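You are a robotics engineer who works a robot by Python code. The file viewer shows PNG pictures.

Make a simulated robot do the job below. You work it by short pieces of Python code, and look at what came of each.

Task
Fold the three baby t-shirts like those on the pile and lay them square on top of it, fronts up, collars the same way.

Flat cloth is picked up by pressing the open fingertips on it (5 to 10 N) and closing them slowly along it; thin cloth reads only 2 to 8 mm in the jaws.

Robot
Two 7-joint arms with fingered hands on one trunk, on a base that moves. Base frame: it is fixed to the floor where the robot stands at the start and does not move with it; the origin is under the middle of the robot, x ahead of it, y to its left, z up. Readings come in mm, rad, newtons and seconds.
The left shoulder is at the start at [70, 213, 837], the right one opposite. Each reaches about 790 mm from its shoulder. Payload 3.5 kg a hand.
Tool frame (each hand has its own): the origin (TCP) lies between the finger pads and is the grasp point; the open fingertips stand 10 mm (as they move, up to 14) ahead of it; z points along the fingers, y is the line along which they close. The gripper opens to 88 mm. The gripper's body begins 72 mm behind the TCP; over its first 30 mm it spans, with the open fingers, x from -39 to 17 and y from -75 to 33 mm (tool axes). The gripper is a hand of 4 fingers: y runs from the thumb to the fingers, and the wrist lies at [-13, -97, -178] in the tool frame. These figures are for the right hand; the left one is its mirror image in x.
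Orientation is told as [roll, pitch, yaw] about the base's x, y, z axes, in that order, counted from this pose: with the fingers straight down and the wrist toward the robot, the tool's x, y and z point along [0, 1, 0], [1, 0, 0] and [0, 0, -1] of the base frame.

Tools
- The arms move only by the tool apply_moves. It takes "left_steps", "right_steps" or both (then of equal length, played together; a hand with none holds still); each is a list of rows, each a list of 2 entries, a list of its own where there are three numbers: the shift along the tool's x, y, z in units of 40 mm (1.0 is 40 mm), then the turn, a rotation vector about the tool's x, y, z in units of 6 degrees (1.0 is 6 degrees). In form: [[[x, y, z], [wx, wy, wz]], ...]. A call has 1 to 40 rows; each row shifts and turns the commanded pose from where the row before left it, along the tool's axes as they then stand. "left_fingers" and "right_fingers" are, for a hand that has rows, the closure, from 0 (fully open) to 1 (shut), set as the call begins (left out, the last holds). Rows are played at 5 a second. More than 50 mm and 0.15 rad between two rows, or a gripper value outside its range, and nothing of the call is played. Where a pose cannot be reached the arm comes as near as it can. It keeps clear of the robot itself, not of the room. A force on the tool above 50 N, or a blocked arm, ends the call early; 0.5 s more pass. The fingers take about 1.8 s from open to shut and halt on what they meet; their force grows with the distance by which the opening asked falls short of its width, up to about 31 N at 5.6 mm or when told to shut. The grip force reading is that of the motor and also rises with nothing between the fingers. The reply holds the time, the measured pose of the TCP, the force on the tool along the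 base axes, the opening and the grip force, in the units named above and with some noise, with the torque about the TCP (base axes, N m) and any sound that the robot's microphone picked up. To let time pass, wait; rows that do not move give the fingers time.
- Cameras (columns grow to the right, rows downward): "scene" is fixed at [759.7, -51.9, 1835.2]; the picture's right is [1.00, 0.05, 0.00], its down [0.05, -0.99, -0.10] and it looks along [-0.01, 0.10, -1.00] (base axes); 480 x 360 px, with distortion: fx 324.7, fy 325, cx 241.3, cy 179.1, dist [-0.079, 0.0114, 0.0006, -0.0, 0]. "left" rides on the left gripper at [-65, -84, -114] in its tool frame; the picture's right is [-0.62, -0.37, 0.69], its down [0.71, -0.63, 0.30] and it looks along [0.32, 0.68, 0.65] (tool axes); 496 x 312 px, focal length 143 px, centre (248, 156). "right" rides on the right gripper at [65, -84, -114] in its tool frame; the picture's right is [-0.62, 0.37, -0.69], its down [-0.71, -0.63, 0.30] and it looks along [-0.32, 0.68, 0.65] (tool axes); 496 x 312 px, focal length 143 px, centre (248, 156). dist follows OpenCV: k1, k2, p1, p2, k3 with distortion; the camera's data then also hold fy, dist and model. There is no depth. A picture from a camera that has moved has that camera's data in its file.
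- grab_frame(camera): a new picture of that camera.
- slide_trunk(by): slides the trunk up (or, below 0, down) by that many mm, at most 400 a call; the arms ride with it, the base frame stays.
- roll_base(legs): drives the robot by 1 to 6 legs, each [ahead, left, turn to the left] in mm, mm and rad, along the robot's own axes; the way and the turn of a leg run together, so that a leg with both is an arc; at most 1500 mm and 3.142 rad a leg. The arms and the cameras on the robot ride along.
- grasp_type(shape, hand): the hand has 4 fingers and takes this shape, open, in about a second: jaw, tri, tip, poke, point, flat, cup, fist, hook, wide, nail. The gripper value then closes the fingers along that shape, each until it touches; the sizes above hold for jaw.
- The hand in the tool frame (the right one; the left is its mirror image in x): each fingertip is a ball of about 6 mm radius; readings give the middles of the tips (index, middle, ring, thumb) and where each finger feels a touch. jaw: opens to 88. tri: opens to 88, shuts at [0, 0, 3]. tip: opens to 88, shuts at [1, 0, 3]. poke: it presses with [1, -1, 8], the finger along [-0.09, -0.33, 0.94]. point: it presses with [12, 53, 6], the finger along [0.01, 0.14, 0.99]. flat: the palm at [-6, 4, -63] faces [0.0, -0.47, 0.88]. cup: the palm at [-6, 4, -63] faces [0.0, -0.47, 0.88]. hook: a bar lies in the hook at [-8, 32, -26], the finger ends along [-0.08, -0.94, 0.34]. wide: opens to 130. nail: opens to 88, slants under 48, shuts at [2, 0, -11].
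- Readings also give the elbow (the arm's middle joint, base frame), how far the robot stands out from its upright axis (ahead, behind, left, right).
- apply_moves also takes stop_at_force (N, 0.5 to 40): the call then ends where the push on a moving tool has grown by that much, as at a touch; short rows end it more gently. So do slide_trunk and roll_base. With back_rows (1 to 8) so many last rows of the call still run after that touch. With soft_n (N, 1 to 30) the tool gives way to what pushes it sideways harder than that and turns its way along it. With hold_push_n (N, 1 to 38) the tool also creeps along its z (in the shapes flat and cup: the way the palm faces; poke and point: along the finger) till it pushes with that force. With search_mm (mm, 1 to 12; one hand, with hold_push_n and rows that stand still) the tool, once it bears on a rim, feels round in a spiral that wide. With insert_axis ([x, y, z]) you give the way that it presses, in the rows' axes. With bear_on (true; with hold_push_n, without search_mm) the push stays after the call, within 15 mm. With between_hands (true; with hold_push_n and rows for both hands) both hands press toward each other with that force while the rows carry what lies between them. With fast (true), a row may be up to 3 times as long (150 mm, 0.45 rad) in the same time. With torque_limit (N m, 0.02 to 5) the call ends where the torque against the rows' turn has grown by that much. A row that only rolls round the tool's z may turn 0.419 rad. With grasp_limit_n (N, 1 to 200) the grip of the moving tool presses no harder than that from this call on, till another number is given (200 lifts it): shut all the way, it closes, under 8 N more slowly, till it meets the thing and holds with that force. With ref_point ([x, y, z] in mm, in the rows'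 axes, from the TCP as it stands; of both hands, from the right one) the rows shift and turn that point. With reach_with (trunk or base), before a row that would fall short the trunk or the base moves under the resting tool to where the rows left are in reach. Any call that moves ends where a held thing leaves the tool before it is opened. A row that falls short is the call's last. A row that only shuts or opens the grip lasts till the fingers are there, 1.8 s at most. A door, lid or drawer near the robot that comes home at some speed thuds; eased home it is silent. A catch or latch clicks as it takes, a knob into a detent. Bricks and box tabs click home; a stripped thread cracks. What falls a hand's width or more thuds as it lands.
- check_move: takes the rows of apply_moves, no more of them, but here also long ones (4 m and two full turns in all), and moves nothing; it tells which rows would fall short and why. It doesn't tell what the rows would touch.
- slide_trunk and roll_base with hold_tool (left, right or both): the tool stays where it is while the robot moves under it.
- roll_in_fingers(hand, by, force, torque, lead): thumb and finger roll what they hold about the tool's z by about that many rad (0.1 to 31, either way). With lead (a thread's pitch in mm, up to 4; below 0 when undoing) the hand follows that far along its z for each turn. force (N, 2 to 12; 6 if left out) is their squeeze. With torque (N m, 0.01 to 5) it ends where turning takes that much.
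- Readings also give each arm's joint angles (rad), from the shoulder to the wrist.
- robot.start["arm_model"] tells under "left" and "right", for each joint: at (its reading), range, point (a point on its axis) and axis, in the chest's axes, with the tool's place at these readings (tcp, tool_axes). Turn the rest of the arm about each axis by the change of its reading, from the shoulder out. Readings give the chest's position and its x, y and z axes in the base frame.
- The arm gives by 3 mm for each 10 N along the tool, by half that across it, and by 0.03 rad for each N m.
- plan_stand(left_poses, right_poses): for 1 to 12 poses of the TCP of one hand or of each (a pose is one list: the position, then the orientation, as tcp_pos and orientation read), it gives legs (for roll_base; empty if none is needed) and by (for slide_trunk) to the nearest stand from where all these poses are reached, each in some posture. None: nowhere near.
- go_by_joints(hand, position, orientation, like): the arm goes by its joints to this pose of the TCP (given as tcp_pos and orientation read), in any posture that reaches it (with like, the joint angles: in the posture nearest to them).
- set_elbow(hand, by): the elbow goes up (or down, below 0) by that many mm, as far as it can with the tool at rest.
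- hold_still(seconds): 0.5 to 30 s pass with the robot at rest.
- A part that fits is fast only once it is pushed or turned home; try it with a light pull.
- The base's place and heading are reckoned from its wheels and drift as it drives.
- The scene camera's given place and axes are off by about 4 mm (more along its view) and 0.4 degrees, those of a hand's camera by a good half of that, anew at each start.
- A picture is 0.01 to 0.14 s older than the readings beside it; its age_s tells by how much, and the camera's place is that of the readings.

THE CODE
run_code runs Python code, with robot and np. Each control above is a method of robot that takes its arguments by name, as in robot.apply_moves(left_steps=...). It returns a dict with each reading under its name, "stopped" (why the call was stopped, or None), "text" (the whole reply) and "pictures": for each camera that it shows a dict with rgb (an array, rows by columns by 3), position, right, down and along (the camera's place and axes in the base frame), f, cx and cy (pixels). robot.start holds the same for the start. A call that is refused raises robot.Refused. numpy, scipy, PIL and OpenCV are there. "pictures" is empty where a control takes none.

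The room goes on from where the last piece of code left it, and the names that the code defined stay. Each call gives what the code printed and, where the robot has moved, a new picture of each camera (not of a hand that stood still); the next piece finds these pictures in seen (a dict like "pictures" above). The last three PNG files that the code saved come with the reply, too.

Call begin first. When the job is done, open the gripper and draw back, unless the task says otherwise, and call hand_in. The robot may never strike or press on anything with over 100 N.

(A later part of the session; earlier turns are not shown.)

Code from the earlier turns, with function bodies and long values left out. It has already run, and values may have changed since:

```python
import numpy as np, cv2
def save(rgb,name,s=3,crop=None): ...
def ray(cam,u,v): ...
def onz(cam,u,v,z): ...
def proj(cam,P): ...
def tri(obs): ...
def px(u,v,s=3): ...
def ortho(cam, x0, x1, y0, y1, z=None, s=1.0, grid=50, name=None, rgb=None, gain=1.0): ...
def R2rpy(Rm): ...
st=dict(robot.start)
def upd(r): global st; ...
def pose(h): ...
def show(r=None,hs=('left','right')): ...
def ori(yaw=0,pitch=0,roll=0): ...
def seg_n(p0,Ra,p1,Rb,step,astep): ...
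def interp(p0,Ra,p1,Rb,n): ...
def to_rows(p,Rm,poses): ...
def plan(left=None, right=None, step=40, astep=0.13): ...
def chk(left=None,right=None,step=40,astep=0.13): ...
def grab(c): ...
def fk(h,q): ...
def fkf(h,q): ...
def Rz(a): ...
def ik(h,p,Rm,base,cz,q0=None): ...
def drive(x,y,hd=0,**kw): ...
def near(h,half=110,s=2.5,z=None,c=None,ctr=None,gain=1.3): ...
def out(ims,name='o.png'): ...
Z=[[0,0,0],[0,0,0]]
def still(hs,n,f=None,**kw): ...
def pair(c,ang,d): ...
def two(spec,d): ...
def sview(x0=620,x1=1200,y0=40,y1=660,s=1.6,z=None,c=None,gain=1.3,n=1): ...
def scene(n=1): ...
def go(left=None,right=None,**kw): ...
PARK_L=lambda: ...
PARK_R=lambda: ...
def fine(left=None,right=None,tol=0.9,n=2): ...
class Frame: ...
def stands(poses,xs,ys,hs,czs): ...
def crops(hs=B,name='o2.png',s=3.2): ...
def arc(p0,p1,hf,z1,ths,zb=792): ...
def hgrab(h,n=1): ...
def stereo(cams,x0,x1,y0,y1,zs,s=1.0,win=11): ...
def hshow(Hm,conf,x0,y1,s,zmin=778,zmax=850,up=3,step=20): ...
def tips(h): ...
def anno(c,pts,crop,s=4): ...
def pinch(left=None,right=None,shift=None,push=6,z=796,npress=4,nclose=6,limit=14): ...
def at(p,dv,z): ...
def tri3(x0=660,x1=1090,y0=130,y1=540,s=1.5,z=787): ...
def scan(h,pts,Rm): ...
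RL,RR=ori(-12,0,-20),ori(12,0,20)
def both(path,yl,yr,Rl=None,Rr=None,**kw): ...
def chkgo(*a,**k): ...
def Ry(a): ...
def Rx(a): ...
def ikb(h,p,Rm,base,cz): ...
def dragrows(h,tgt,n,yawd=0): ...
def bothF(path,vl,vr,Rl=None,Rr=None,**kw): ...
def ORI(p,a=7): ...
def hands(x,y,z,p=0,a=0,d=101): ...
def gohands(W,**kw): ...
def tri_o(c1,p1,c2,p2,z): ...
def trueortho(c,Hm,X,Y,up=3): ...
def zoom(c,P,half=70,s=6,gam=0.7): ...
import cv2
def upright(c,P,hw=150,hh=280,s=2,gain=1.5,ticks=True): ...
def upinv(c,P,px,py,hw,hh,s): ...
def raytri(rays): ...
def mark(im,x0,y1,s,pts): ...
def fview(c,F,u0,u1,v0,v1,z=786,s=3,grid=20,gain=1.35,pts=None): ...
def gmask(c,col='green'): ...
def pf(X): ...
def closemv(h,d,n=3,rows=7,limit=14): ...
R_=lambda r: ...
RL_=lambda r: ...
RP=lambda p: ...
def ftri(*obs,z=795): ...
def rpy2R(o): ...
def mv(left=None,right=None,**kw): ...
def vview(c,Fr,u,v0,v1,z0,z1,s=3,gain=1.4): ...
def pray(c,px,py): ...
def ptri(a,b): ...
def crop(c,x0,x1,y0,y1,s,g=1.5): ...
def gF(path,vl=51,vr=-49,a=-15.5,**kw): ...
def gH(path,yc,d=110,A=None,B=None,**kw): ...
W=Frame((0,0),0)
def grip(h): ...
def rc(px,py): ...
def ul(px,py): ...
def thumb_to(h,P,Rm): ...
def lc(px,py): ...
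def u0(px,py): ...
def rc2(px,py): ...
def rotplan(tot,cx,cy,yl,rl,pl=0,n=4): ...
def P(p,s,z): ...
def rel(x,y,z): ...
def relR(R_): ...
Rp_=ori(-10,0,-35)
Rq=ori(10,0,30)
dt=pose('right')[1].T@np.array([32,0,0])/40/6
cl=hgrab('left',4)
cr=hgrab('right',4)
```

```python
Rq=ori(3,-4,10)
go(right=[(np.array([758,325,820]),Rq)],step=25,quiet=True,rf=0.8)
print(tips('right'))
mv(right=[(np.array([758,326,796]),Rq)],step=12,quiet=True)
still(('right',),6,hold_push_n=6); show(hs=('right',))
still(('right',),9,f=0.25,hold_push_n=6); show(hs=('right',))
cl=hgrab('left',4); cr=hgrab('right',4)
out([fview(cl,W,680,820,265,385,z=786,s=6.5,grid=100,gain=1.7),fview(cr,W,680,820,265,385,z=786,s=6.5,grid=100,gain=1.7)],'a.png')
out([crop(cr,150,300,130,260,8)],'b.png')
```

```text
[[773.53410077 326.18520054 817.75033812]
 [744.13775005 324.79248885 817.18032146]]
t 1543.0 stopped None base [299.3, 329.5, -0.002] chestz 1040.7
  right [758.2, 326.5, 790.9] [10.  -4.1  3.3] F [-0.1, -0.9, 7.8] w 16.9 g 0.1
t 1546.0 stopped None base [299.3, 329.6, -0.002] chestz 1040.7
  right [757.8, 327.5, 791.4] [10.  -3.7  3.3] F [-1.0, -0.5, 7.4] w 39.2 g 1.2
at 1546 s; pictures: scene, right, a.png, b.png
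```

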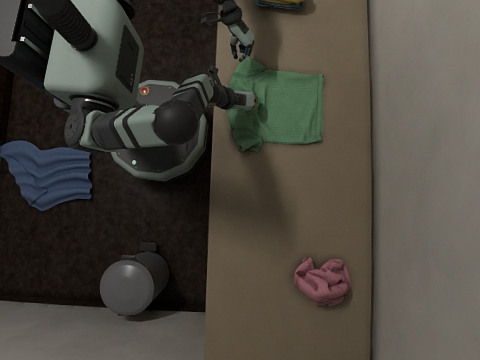

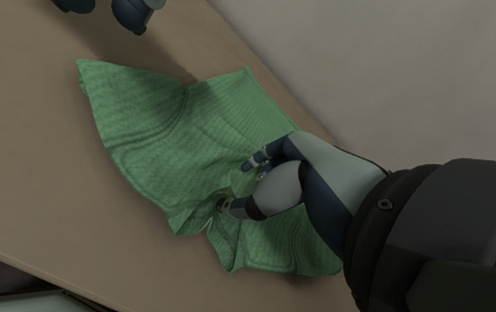

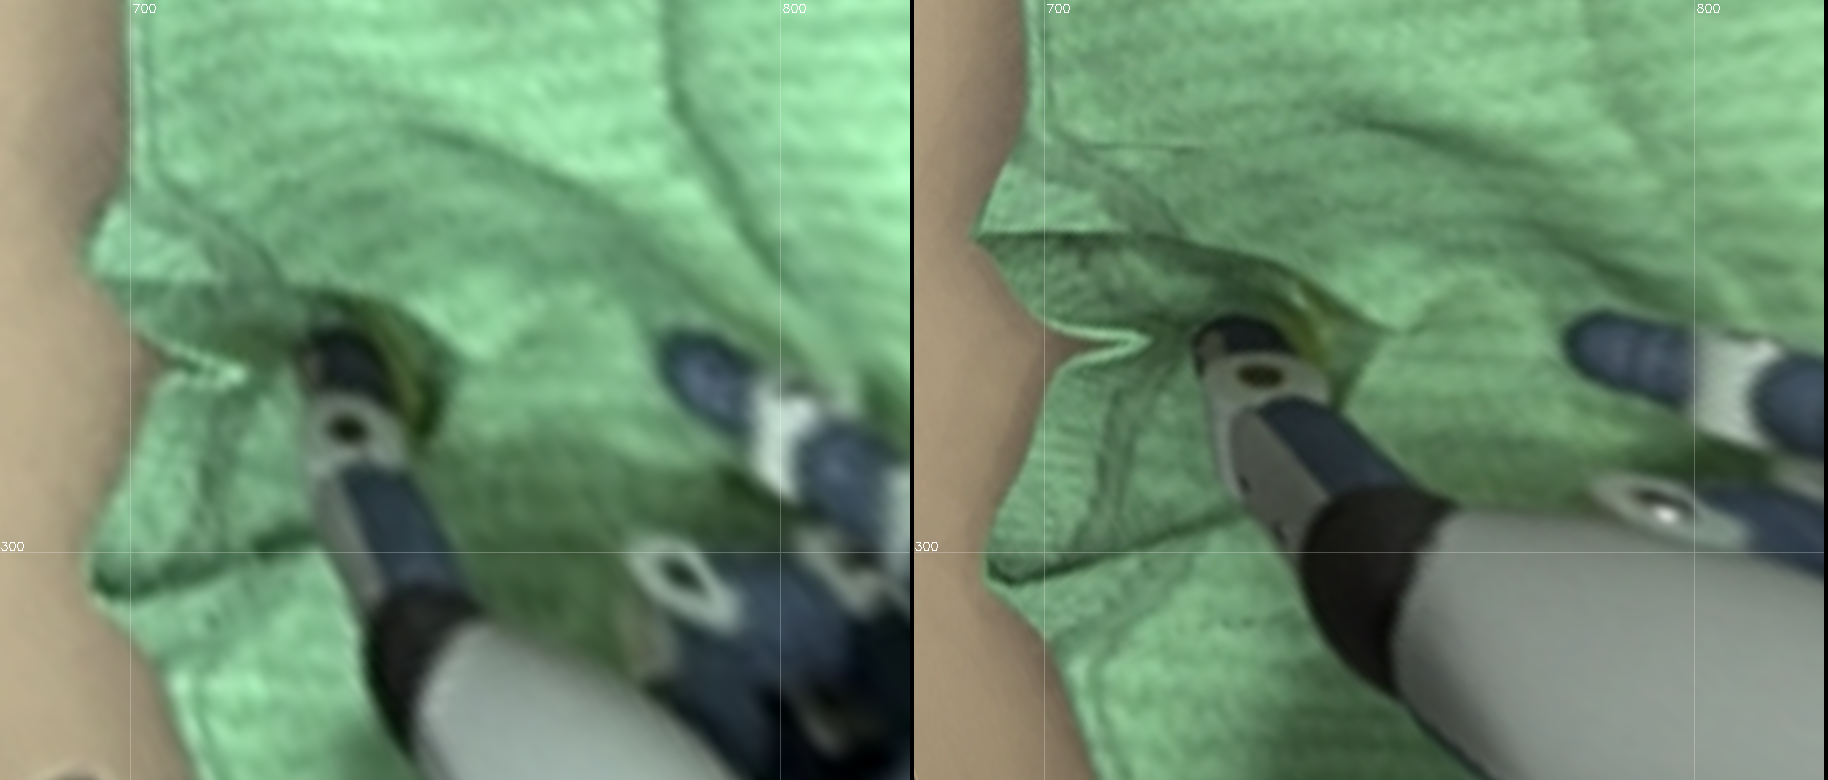

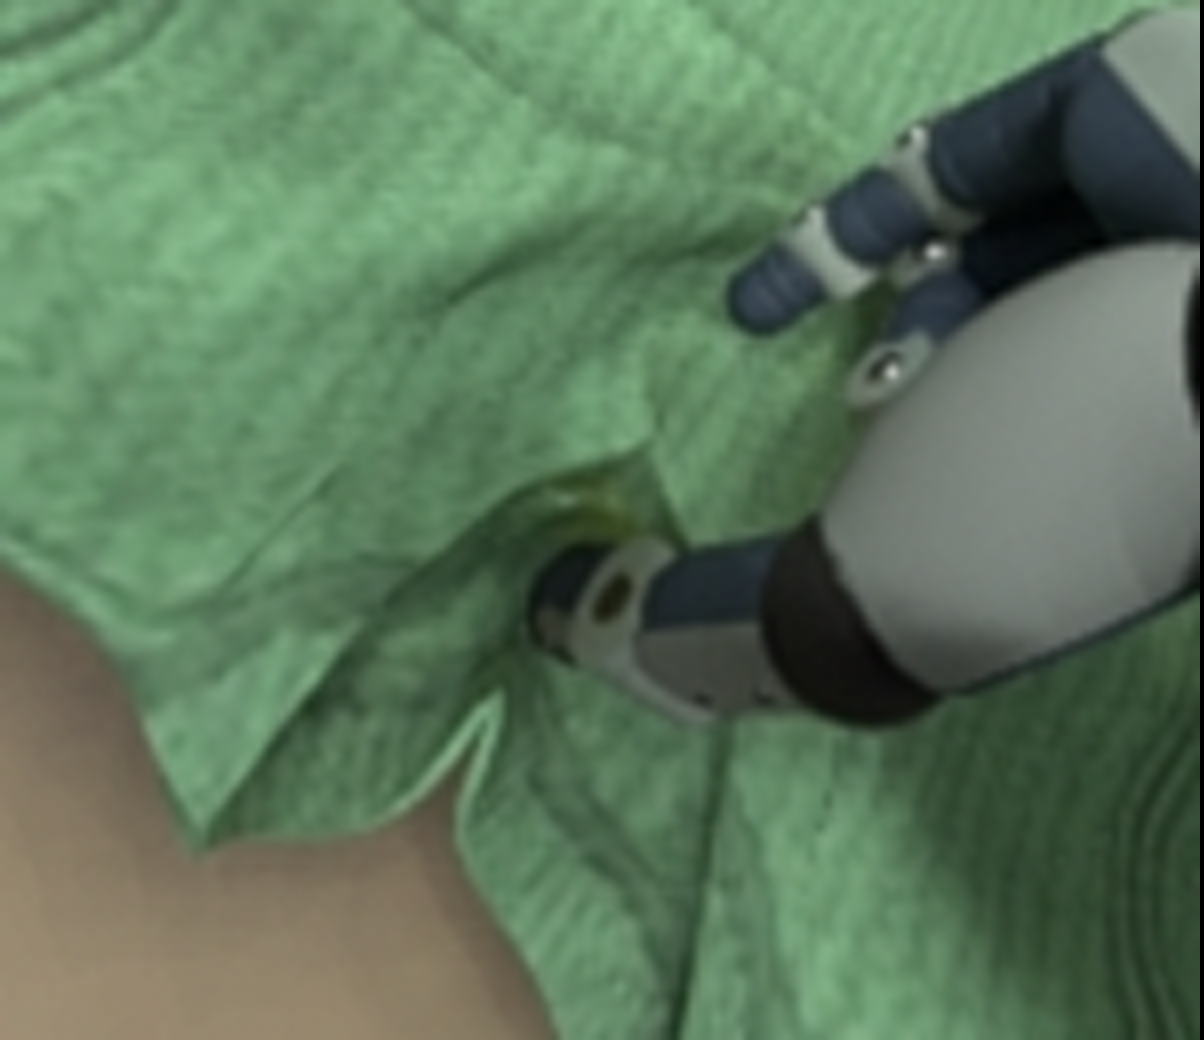

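```python
Rp_=ori(-10,0,-35)
go(left=[(np.array([735,368,822]),Rp_)],step=25,quiet=True,lf=0.95)
go(left=[(np.array([734,362,797]),Rp_)],step=12,quiet=True)
still(('left',),6,hold_push_n=2); show()
dt=pose('left')[1].T@np.array([10,26,0])/40/6
upd(robot.apply_moves(left_steps=[[[float(x) for x in dt],[0,0,0]]]*6+[Z],hold_push_n=2)); show()
cl=hgrab('left',4); cr=hgrab('right',4)
out([fview(cl,W,680,800,280,400,z=786,s=7,grid=100,gain=1.9),fview(cr,W,680,800,280,400,z=786,s=7,grid=100,gain=1.9)],'a.png')
out([crop(cr,140,290,130,260,8)],'b.png')
```

```text
t 1550.3 stopped None base [299.3, 329.6, -0.002] chestz 1038.4
  left [734.8, 359.6, 793.3] [-34.8  -0.1 -10.1] F [0.4, 0.7, -0.3] w 5.3 g 0.1
  right [758.0, 328.2, 793.2] [10.  -3.8  3.3] F [-1.8, 1.0, 5.7] w 33.3 g 0.9
t 1552.2 stopped None base [299.3, 329.6, -0.002] chestz 1038.4
  left [743.4, 380.2, 790.5] [-35.1  -0.4 -10. ] F [-0.5, -0.7, 8.0] w 2.4 g 0.1
  right [757.8, 326.8, 792.1] [10.  -3.8  3.3] F [-0.1, 0.9, 2.5] w 26.0 g 0.5
at 1552 s; pictures: scene, right, left, a.png, b.png
```

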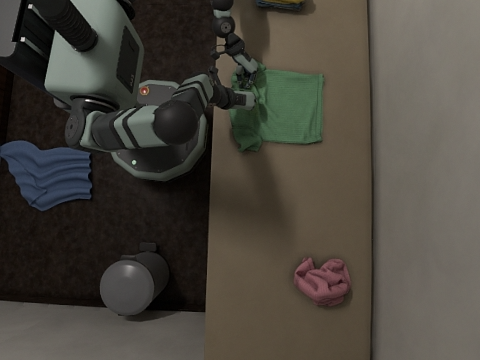

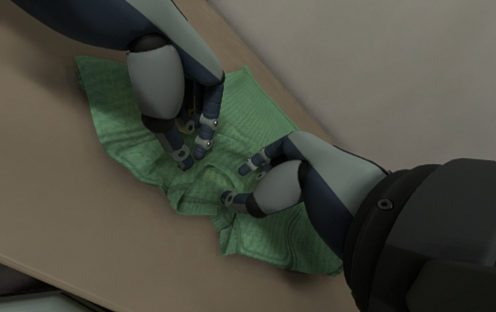

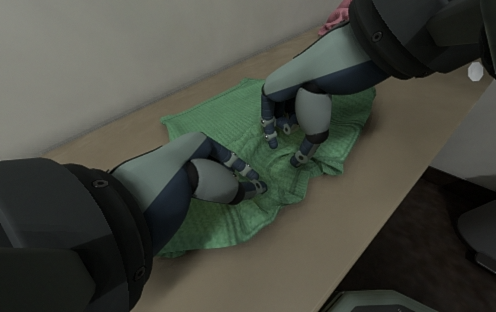

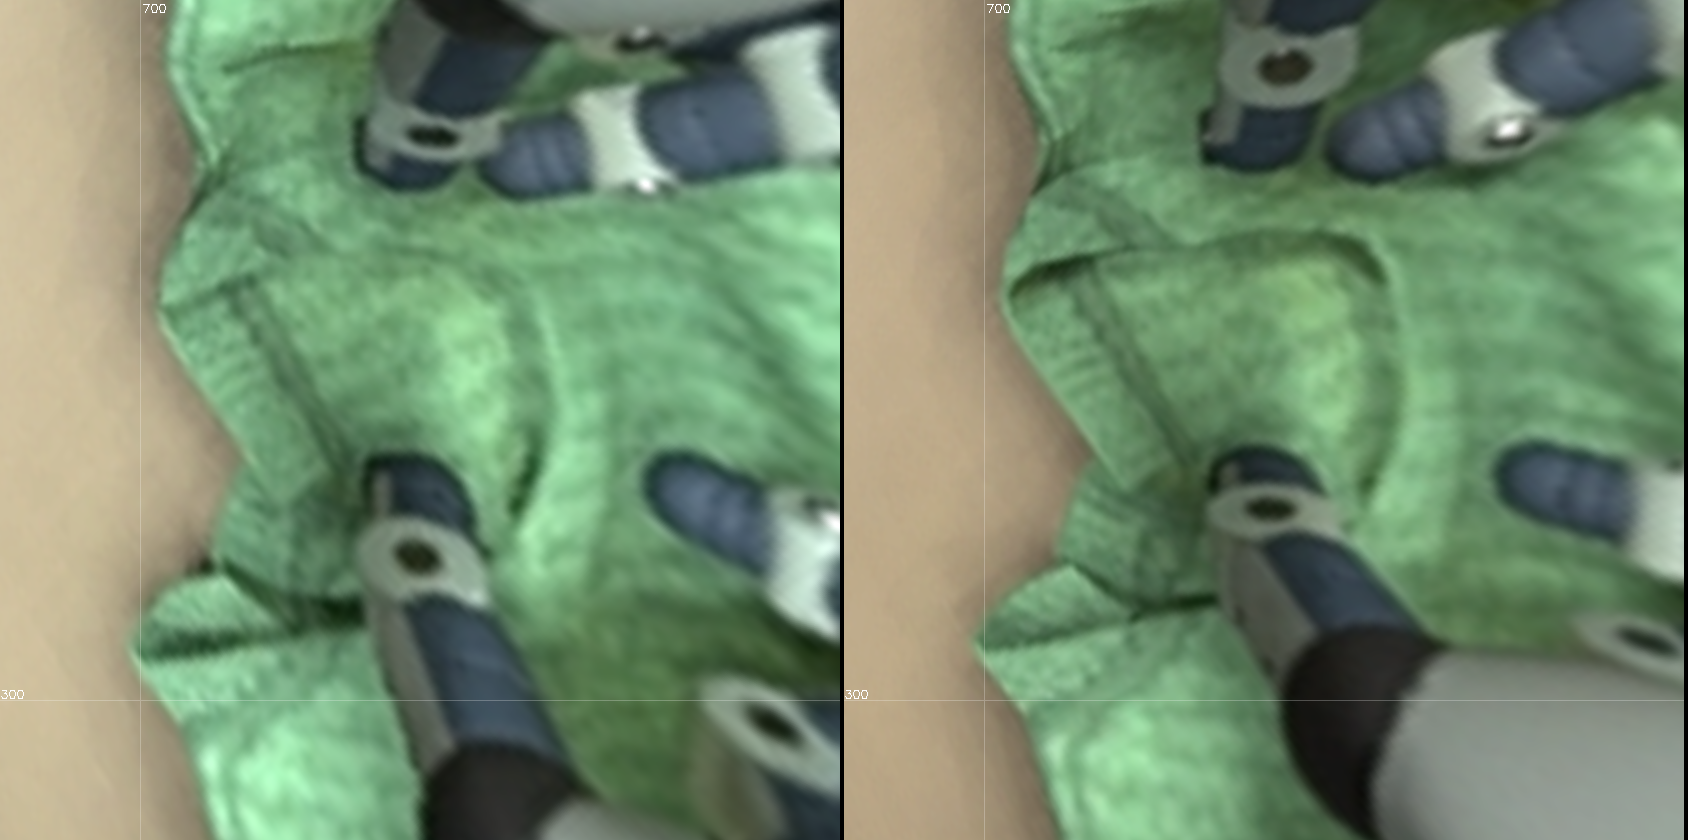

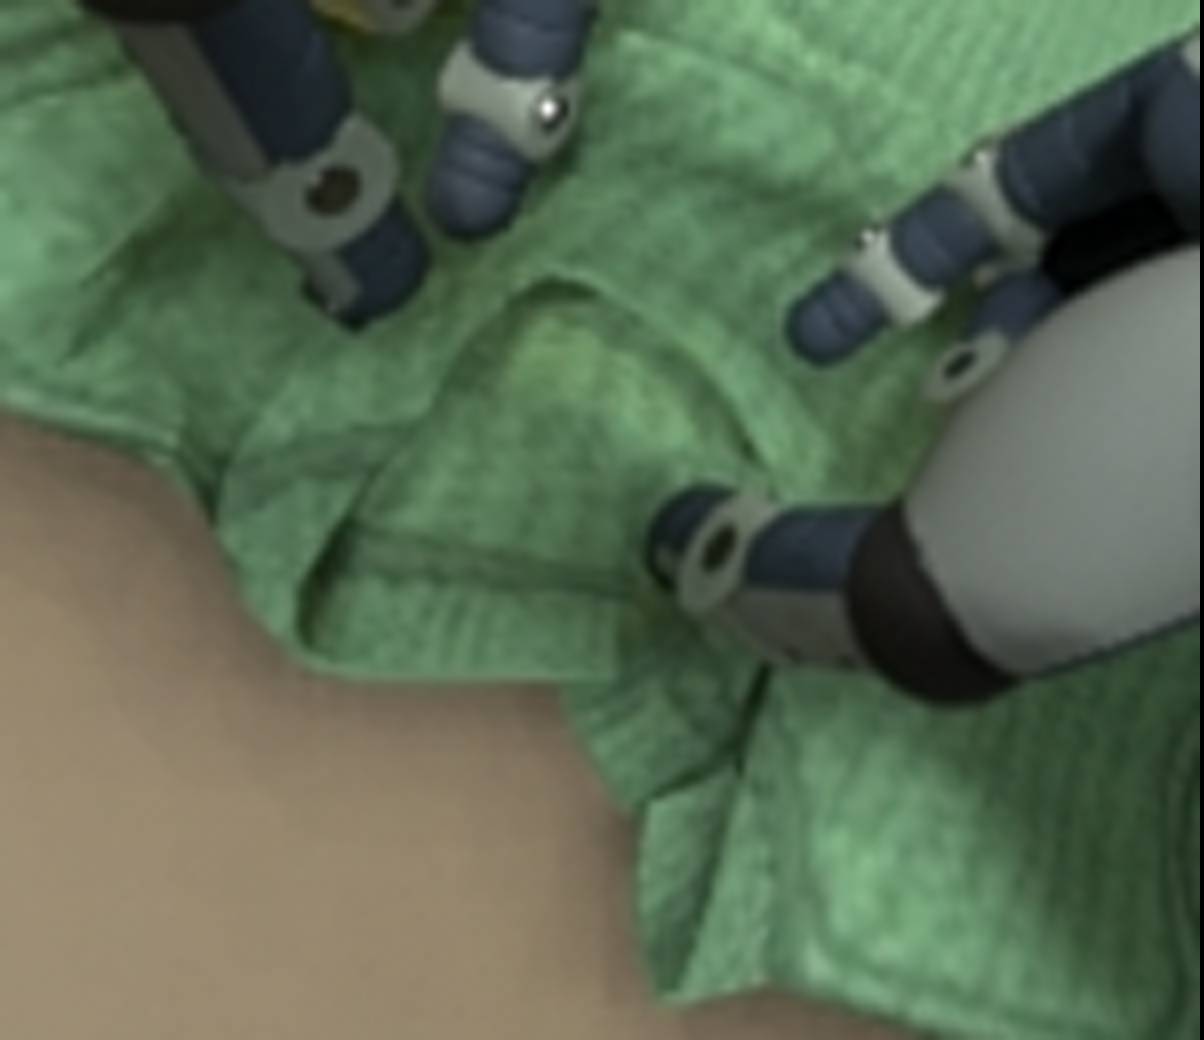

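```python
pl=pose('left')[0]; pr=pose('right')[0]
go(left=[(pl+[0,8,30],Rp_),(np.array([770,480,950]),RL)],right=[(pr+[0,0,30],Rq),(np.array([770,180,950]),RR)],step=25,quiet=True)
drive(400,70,-15)
Rv=ori(-35,0,5)
w=[(np.array([985,-215,880]),Rv)]
print(chk(right=w)['text'][:200])
go(left=[(np.array([960,30,900]),ori(-35,0,-25))],right=w,step=40,quiet=True,rf=0.5)
p3=hgrab('right',3); p4=hgrab('left',3)
out([fview(p3,W,920,1120,-290,-120,z=810,s=4,pts=tips('right')),fview(p4,W,920,1120,-290,-120,z=810,s=4,pts=tips('right'))],'a.png')
out([crop(p3,130,300,70,230,6),crop(p4,260,380,40,150,8)],'b.png')
```

```text
base [402.4, 72.1, -0.256] None
every row is in reach
right fingertips at the last pose, as now bent (base frame): [[1016.0, -236.0, 876.0], [976.0, -221.0, 919.0], [965.0, -231.0, 925.0], [952.0, -191.0, 877.0]]
at 1560 s; pictures: scene, right, left, a.png, b.png
```

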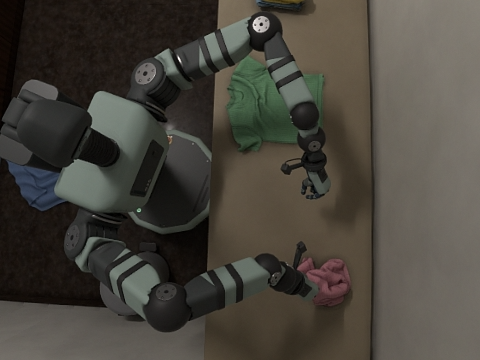

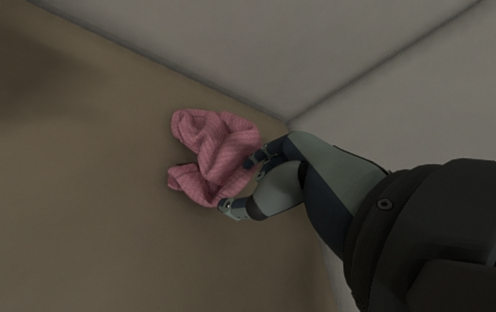

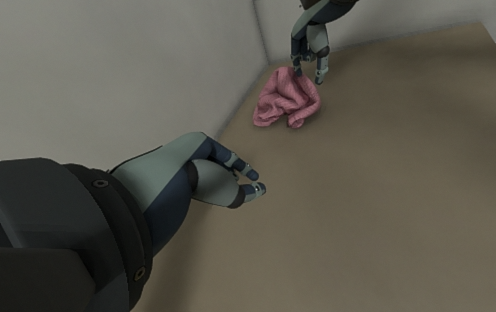

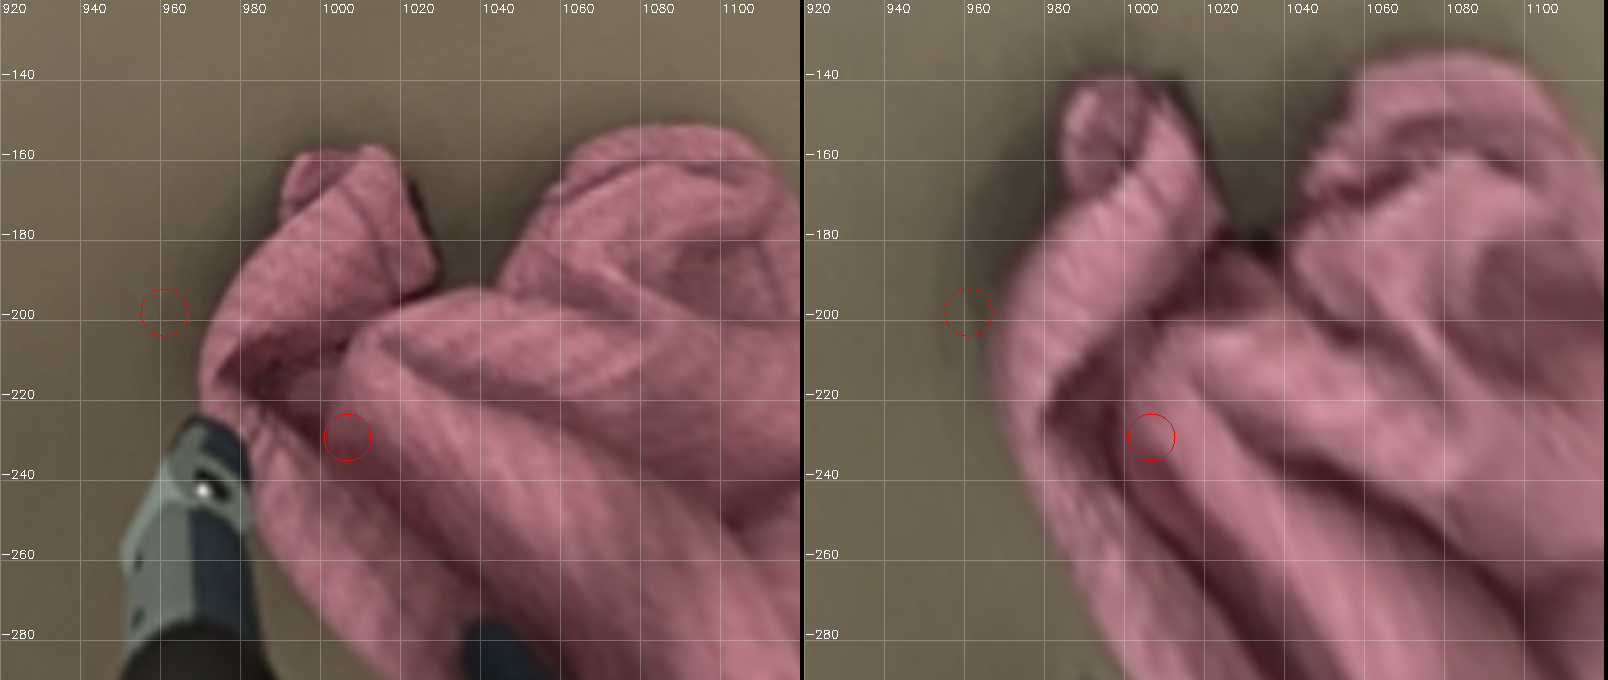

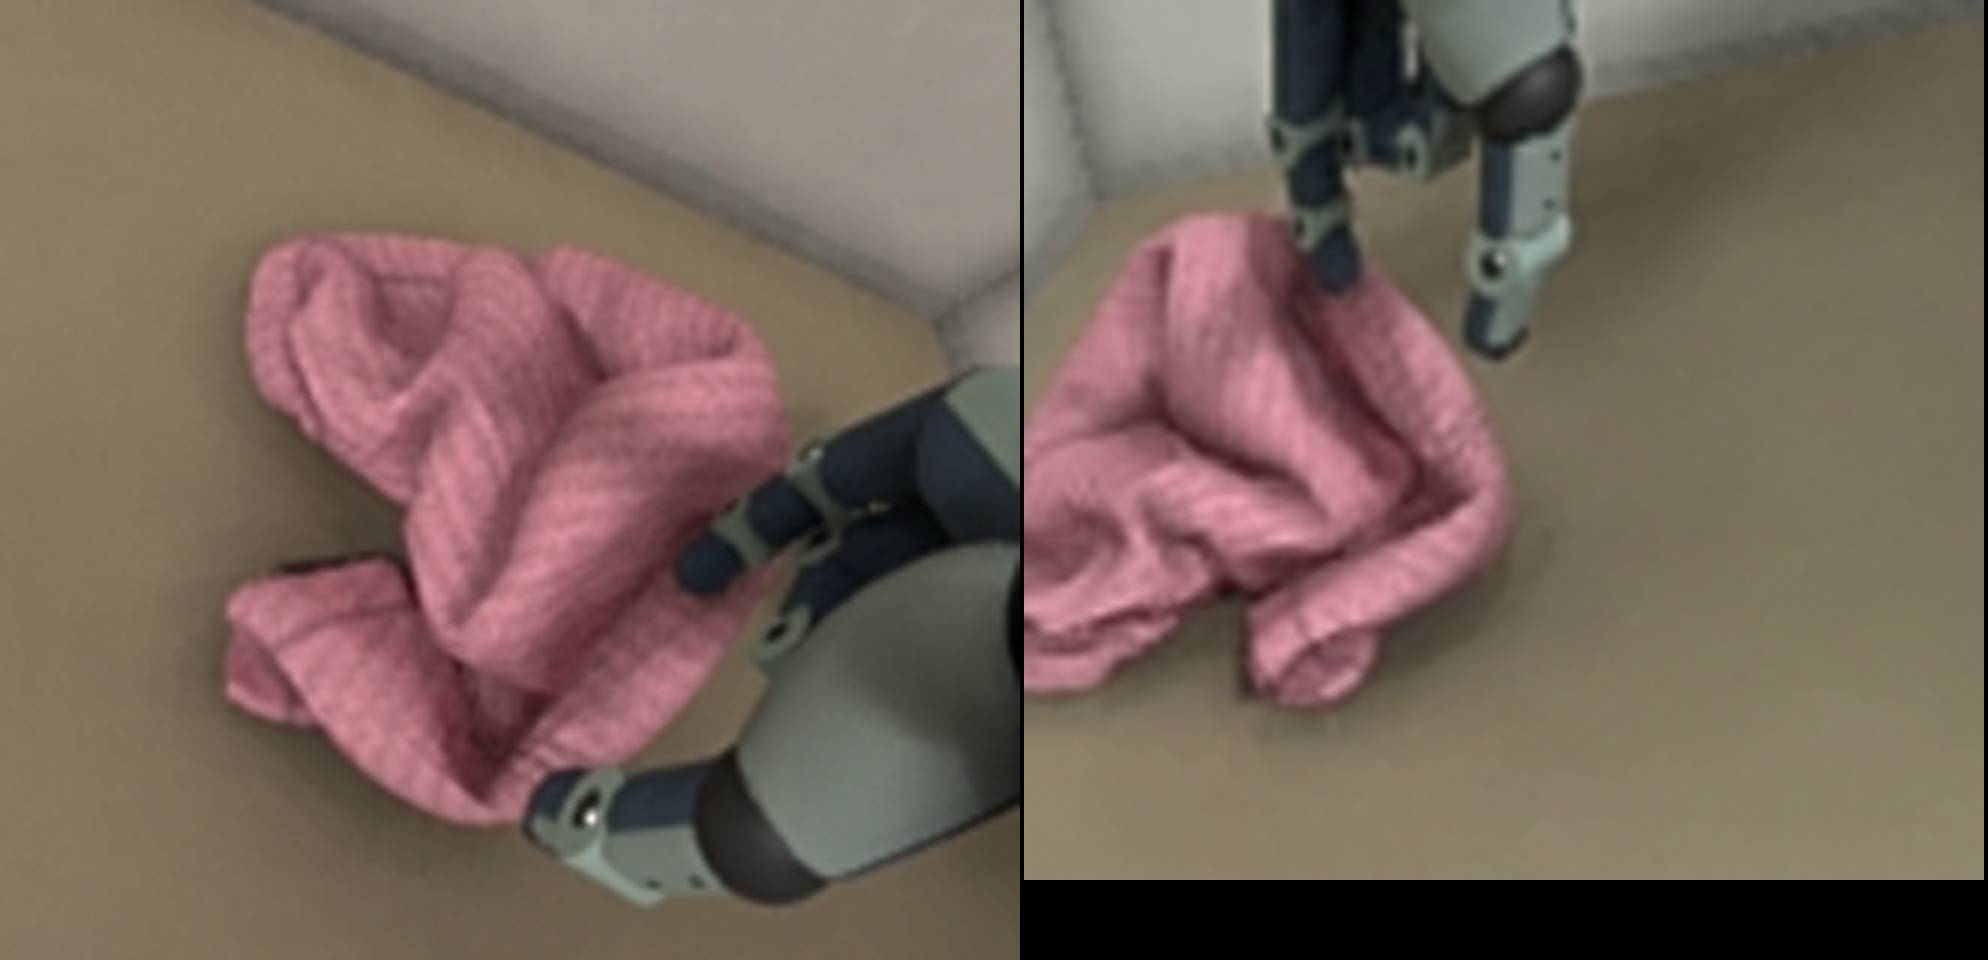

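```python
Rv=ori(-45,0,3)
go(right=[(np.array([996,-179,840]),Rv)],step=25,quiet=True,rf=0.58)
pinch(right=((996,-179),Rv),push=5,z=797,limit=13)
p=pose('right')[0]
go(right=[(p+[-5,3,30],Rv),(np.array([930,-150,900]),Rv)],step=16,quiet=True)
print(grip('right'))
p4=hgrab('left',2)
out([cv2.resize(p4['rgb'],None,fx=3,fy=3,interpolation=cv2.INTER_CUBIC)],'b.png')
```

```text
t 1564.4 stopped None base [402.5, 72.0, -0.255] chestz 1044.0
  right [996.3, -181.0, 791.7] [  2.9  -0.2 -44.9] F [0.5, 0.3, 5.0] w 37.8 g 0.1
t 1567.1 stopped None base [402.5, 72.0, -0.255] chestz 1045.9
  right [998.2, -182.1, 790.5] [  2.9  -0.3 -44.8] F [0.4, 0.4, 4.3] w 0.1 g 12.7
[[[1.4, 8.3, 4.1], [-0.2, -4.7, 2.8]]]
('right', [1.4, 8.3, 4.1], [-0.2, -4.7, 2.8], 'gap', 13.2, 'dx', 1.6, 'g', 13.1)
at 1569 s; pictures: scene, right, b.png
```

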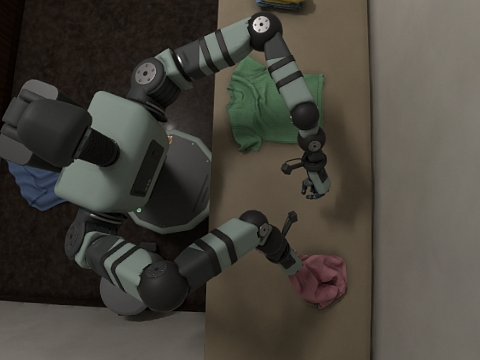

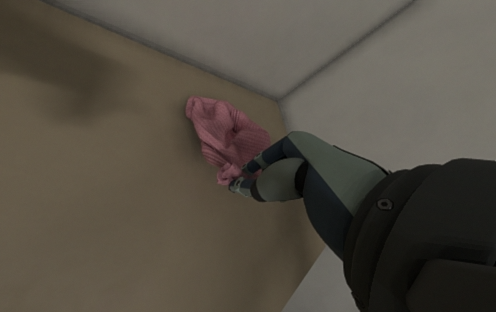

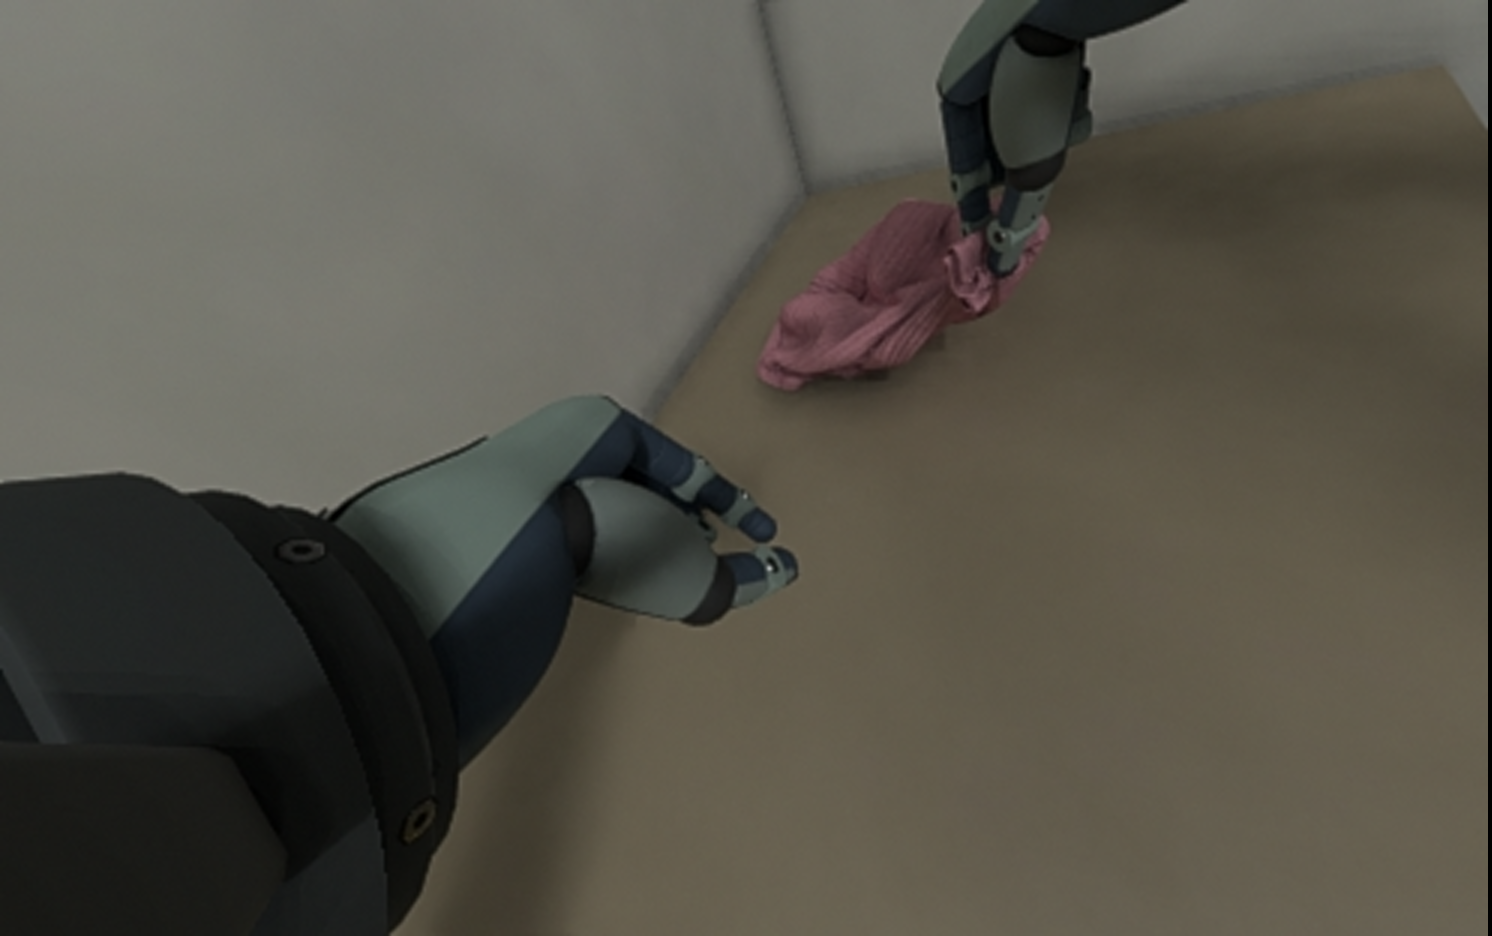

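```python
go(left=[(np.array([900,60,900]),ori(-25,0,-35))],right=[(np.array([880,-130,1050]),ori(-20,0,3))],step=22,quiet=True)
upd(robot.slide_trunk(by=200)); show(); print(grip('right'))
p4=hgrab('left',3); p3=hgrab('right',2)
out([cv2.resize(p4['rgb'],None,fx=4,fy=4,interpolation=cv2.INTER_CUBIC)],'a.png')
out([cv2.resize(p3['rgb'],None,fx=3,fy=3,interpolation=cv2.INTER_CUBIC)],'b.png')
```

```text
t 1575.4 stopped None base [402.5, 72.0, -0.255] chestz 1242.7
  left [897.9, 59.5, 1100.0] [-34.7   0.3 -24.9] F [0.2, -0.2, 0.0] w 5.9 g 0.0
  right [879.9, -129.6, 1251.0] [  3.2  -0.1 -19.9] F [1.0, 0.2, -0.5] w 0.1 g 12.7
('right', [1.4, 8.3, 4.1], [1.0, -5.3, 3.0], 'gap', 13.7, 'dx', 0.4, 'g', 12.7)
at 1576 s; pictures: scene, right, left, a.png, b.png
```

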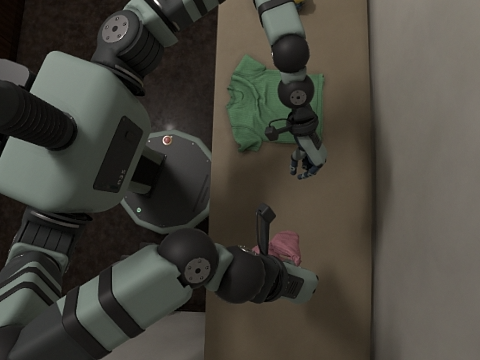

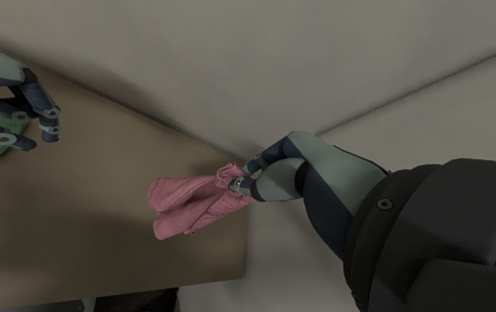

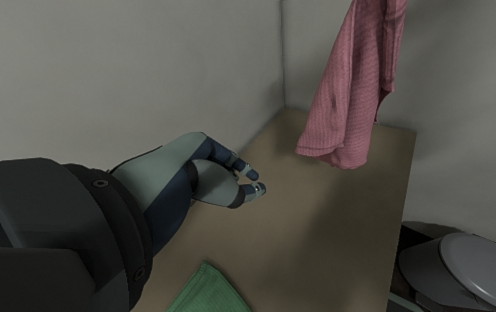

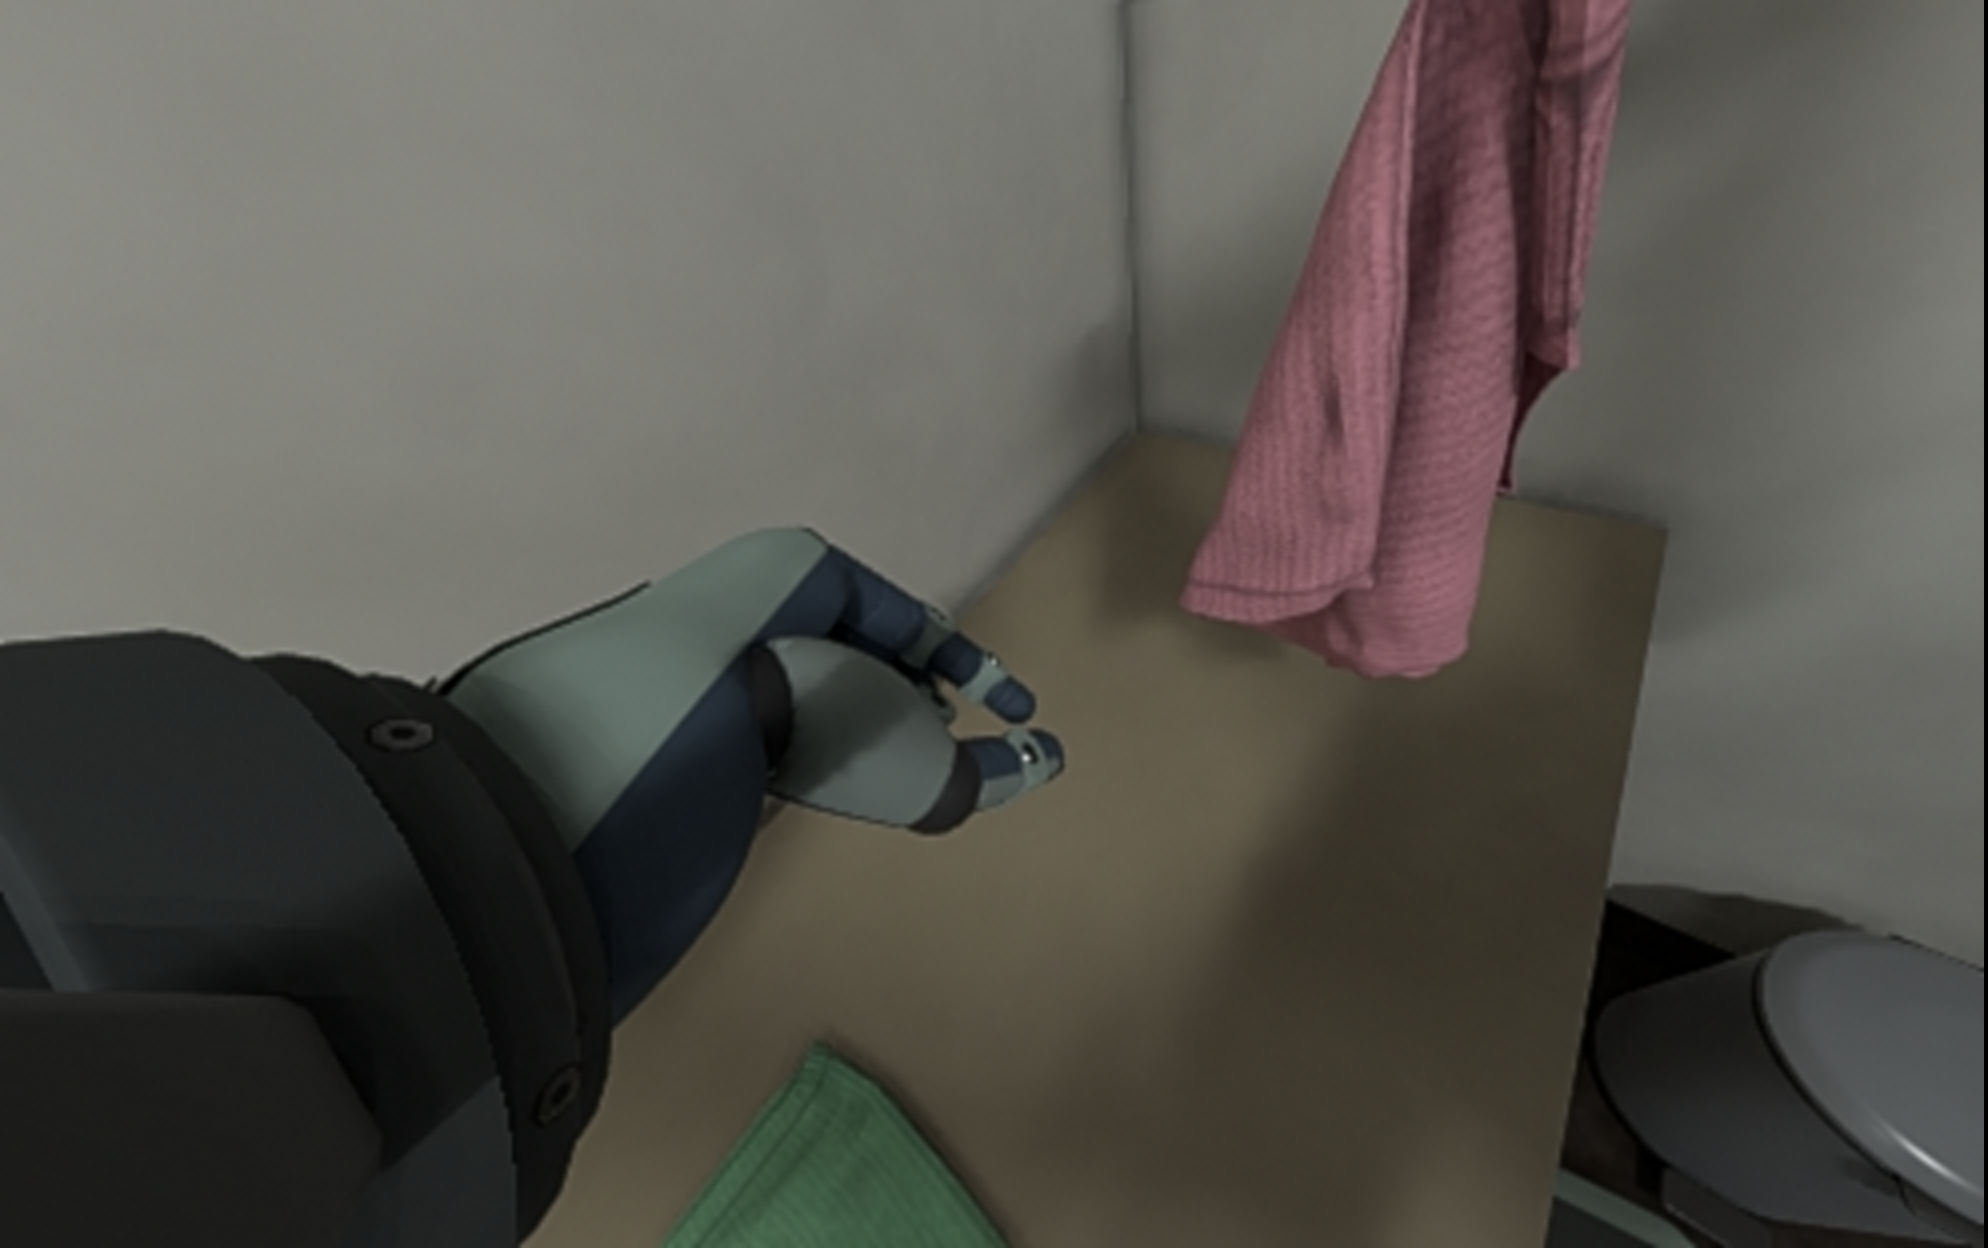

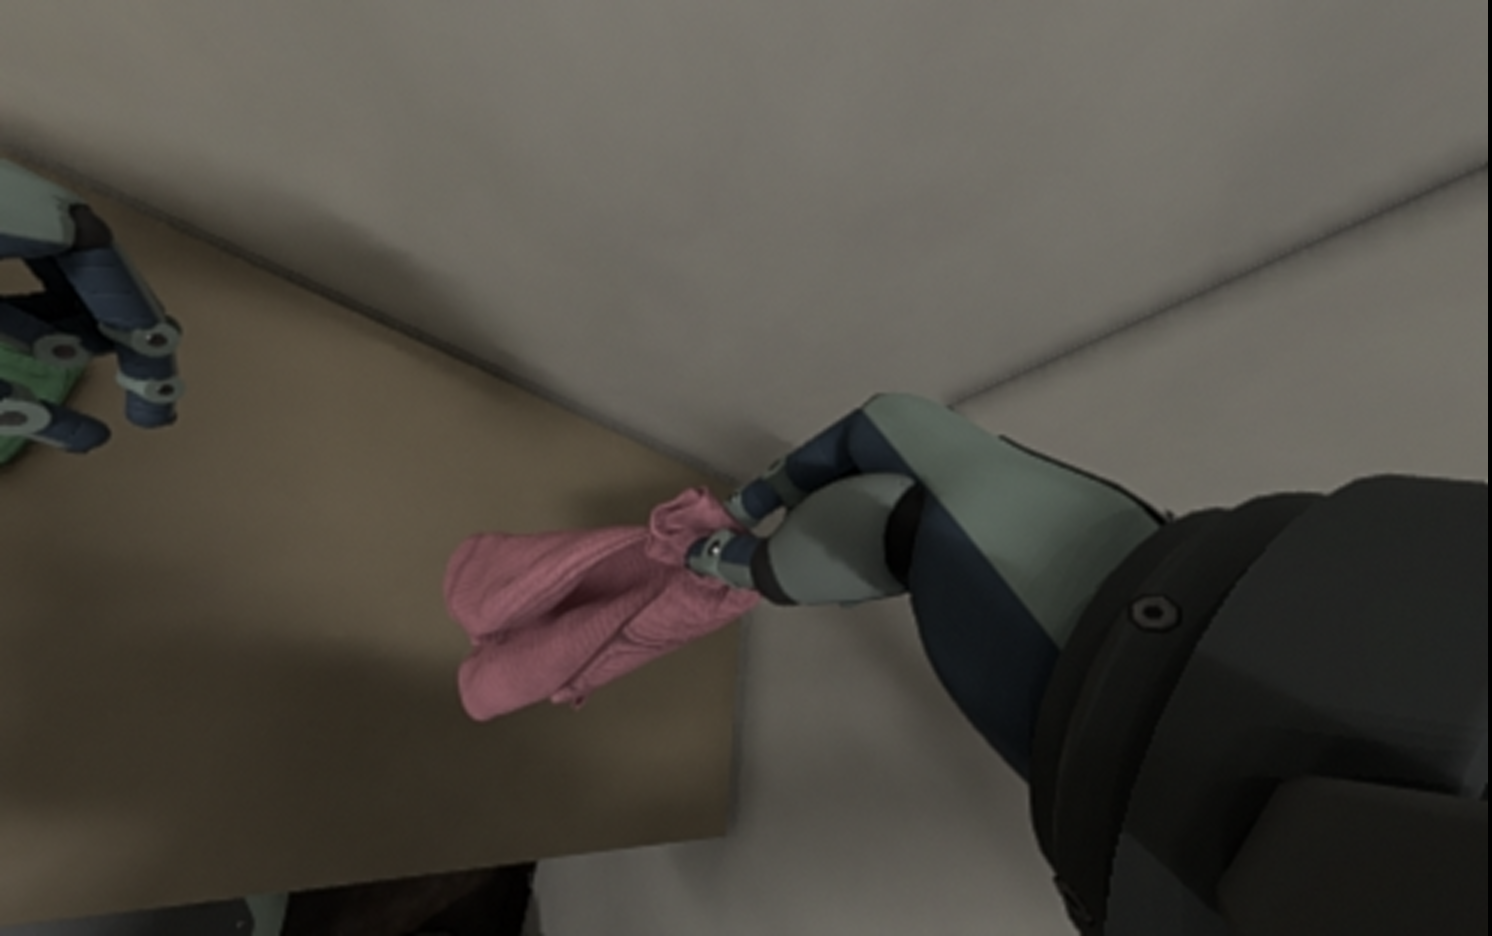

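```python
print(st['right_elbow'],st['left_elbow'])
w=[(np.array([880,-120,1255]),ori(-50,0,3)),(np.array([880,-110,1255]),ori(-82,0,3))]
print(chk(right=w)['text'][:300])
go(right=w,step=25,quiet=True)
go(left=[(np.array([870,20,1040]),ori(-15,0,-50))],step=30,quiet=True)
print(grip('right'),st['right_elbow'])
p4=hgrab('left',3)
out([cv2.resize(p4['rgb'],None,fx=4,fy=4,interpolation=cv2.INTER_CUBIC)],'a.png')
```

```text
[541.8, -237.3, 1496.5] [745.2, 454.0, 1291.2]
right hand would fall short: row 9, 10 (row 9: the arm would meet the robot's body; short by 2.0 mm and 0.105 rad; no clear posture reaches the last pose from here; it does with the base 100.0 mm ahead and 0.0 to the left; it does with the tool turned by [0.262, 0.035, 0.017] rad about the base axes
NOT MOVED: right hand would fall short: row 9, 10 (row 9: the arm would meet the robot's body; short by 2.0 mm and 0.105 rad; no clear posture reaches the last pose from here; it does with the base 100.0 mm ahead and 0.0 to the left; it does with the tool turned by [0.262, 0.035, 0.017] rad about the base axes; with reach_with the robot looks for a place from which the rows are in reach)
right fingertips at the last pose, as now bent (base frame): [[882.0, -118.0, 1250.0], [870.0, -109.0, 1303.0], [856.0, -110.0, 1308.0], [880.0, -105.0, 1252.0]]
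Traceback (most recent call last):
  File "code315", line 4, in <module>
    go(right=w,step=25,quiet=True)
    ~~^^^^^^^^^^^^^^^^^^^^^^^^^^^^
  File "code23", line 3, in go
    def go(left=None,right=None,**kw): return _go(left,right,**kw)
                                              ~~~^^^^^^^^^^^^^^^^^
  File "code18", line 12, in go
    if not c.startswith('every'): print('NOT MOVED:',c); raise RuntimeError('unreachable')
                                                         ^^^^^^^^^^^^^^^^^^^^^^^^^^^^^^^^^
RuntimeError: unreachable
at 1577 s; pictures: scene
```

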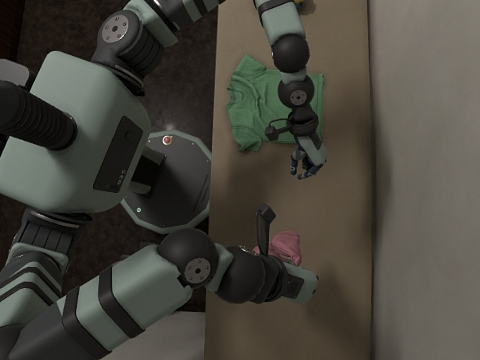

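```python
drive(400,130,0); show()
w=[(rel(470,-150,1250),ori(30,0,5)),(rel(450,-135,1250),ori(75,-5,10)),(rel(445,-135,1250),ori(110,-10,12))]
print(chk(right=w)['text'][:300])
go(left=[(rel(450,130,1060),ori(-15,0,-45))],step=30,quiet=True)
go(right=w,step=25,quiet=True)
print(grip('right'),st['right_elbow'])
p4=hgrab('left',3)
out([cv2.resize(p4['rgb'],None,fx=4,fy=4,interpolation=cv2.INTER_CUBIC)],'a.png')
```

```text
base [402.3, 130.9, 0.0] None
t 1579.2 stopped None base [402.3, 130.9, 0.0] chestz 1243.0
  left [882.0, 246.0, 1101.0] [-34.8   0.5 -10.2] F [0.0, 0.8, 0.9] w 5.9 g 0.1
  right [912.7, 59.1, 1251.1] [ 3.  -0.1 -5.2] F [-0.1, 0.1, -1.0] w 0.1 g 13.0
every row is in reach
right fingertips at the last pose, as now bent (base frame): [[843.0, 2.0, 1246.0], [867.0, -10.0, 1295.0], [882.0, -6.0, 1297.0], [848.0, -10.0, 1246.0]]
('right', [1.2, 7.3, 3.8], [4.3, -5.3, 3.2], 'gap', 13.0, 'dx', -3.1, 'g', 13.1) [660.1, -219.5, 1425.4]
at 1584 s; pictures: scene, right, left, a.png
```

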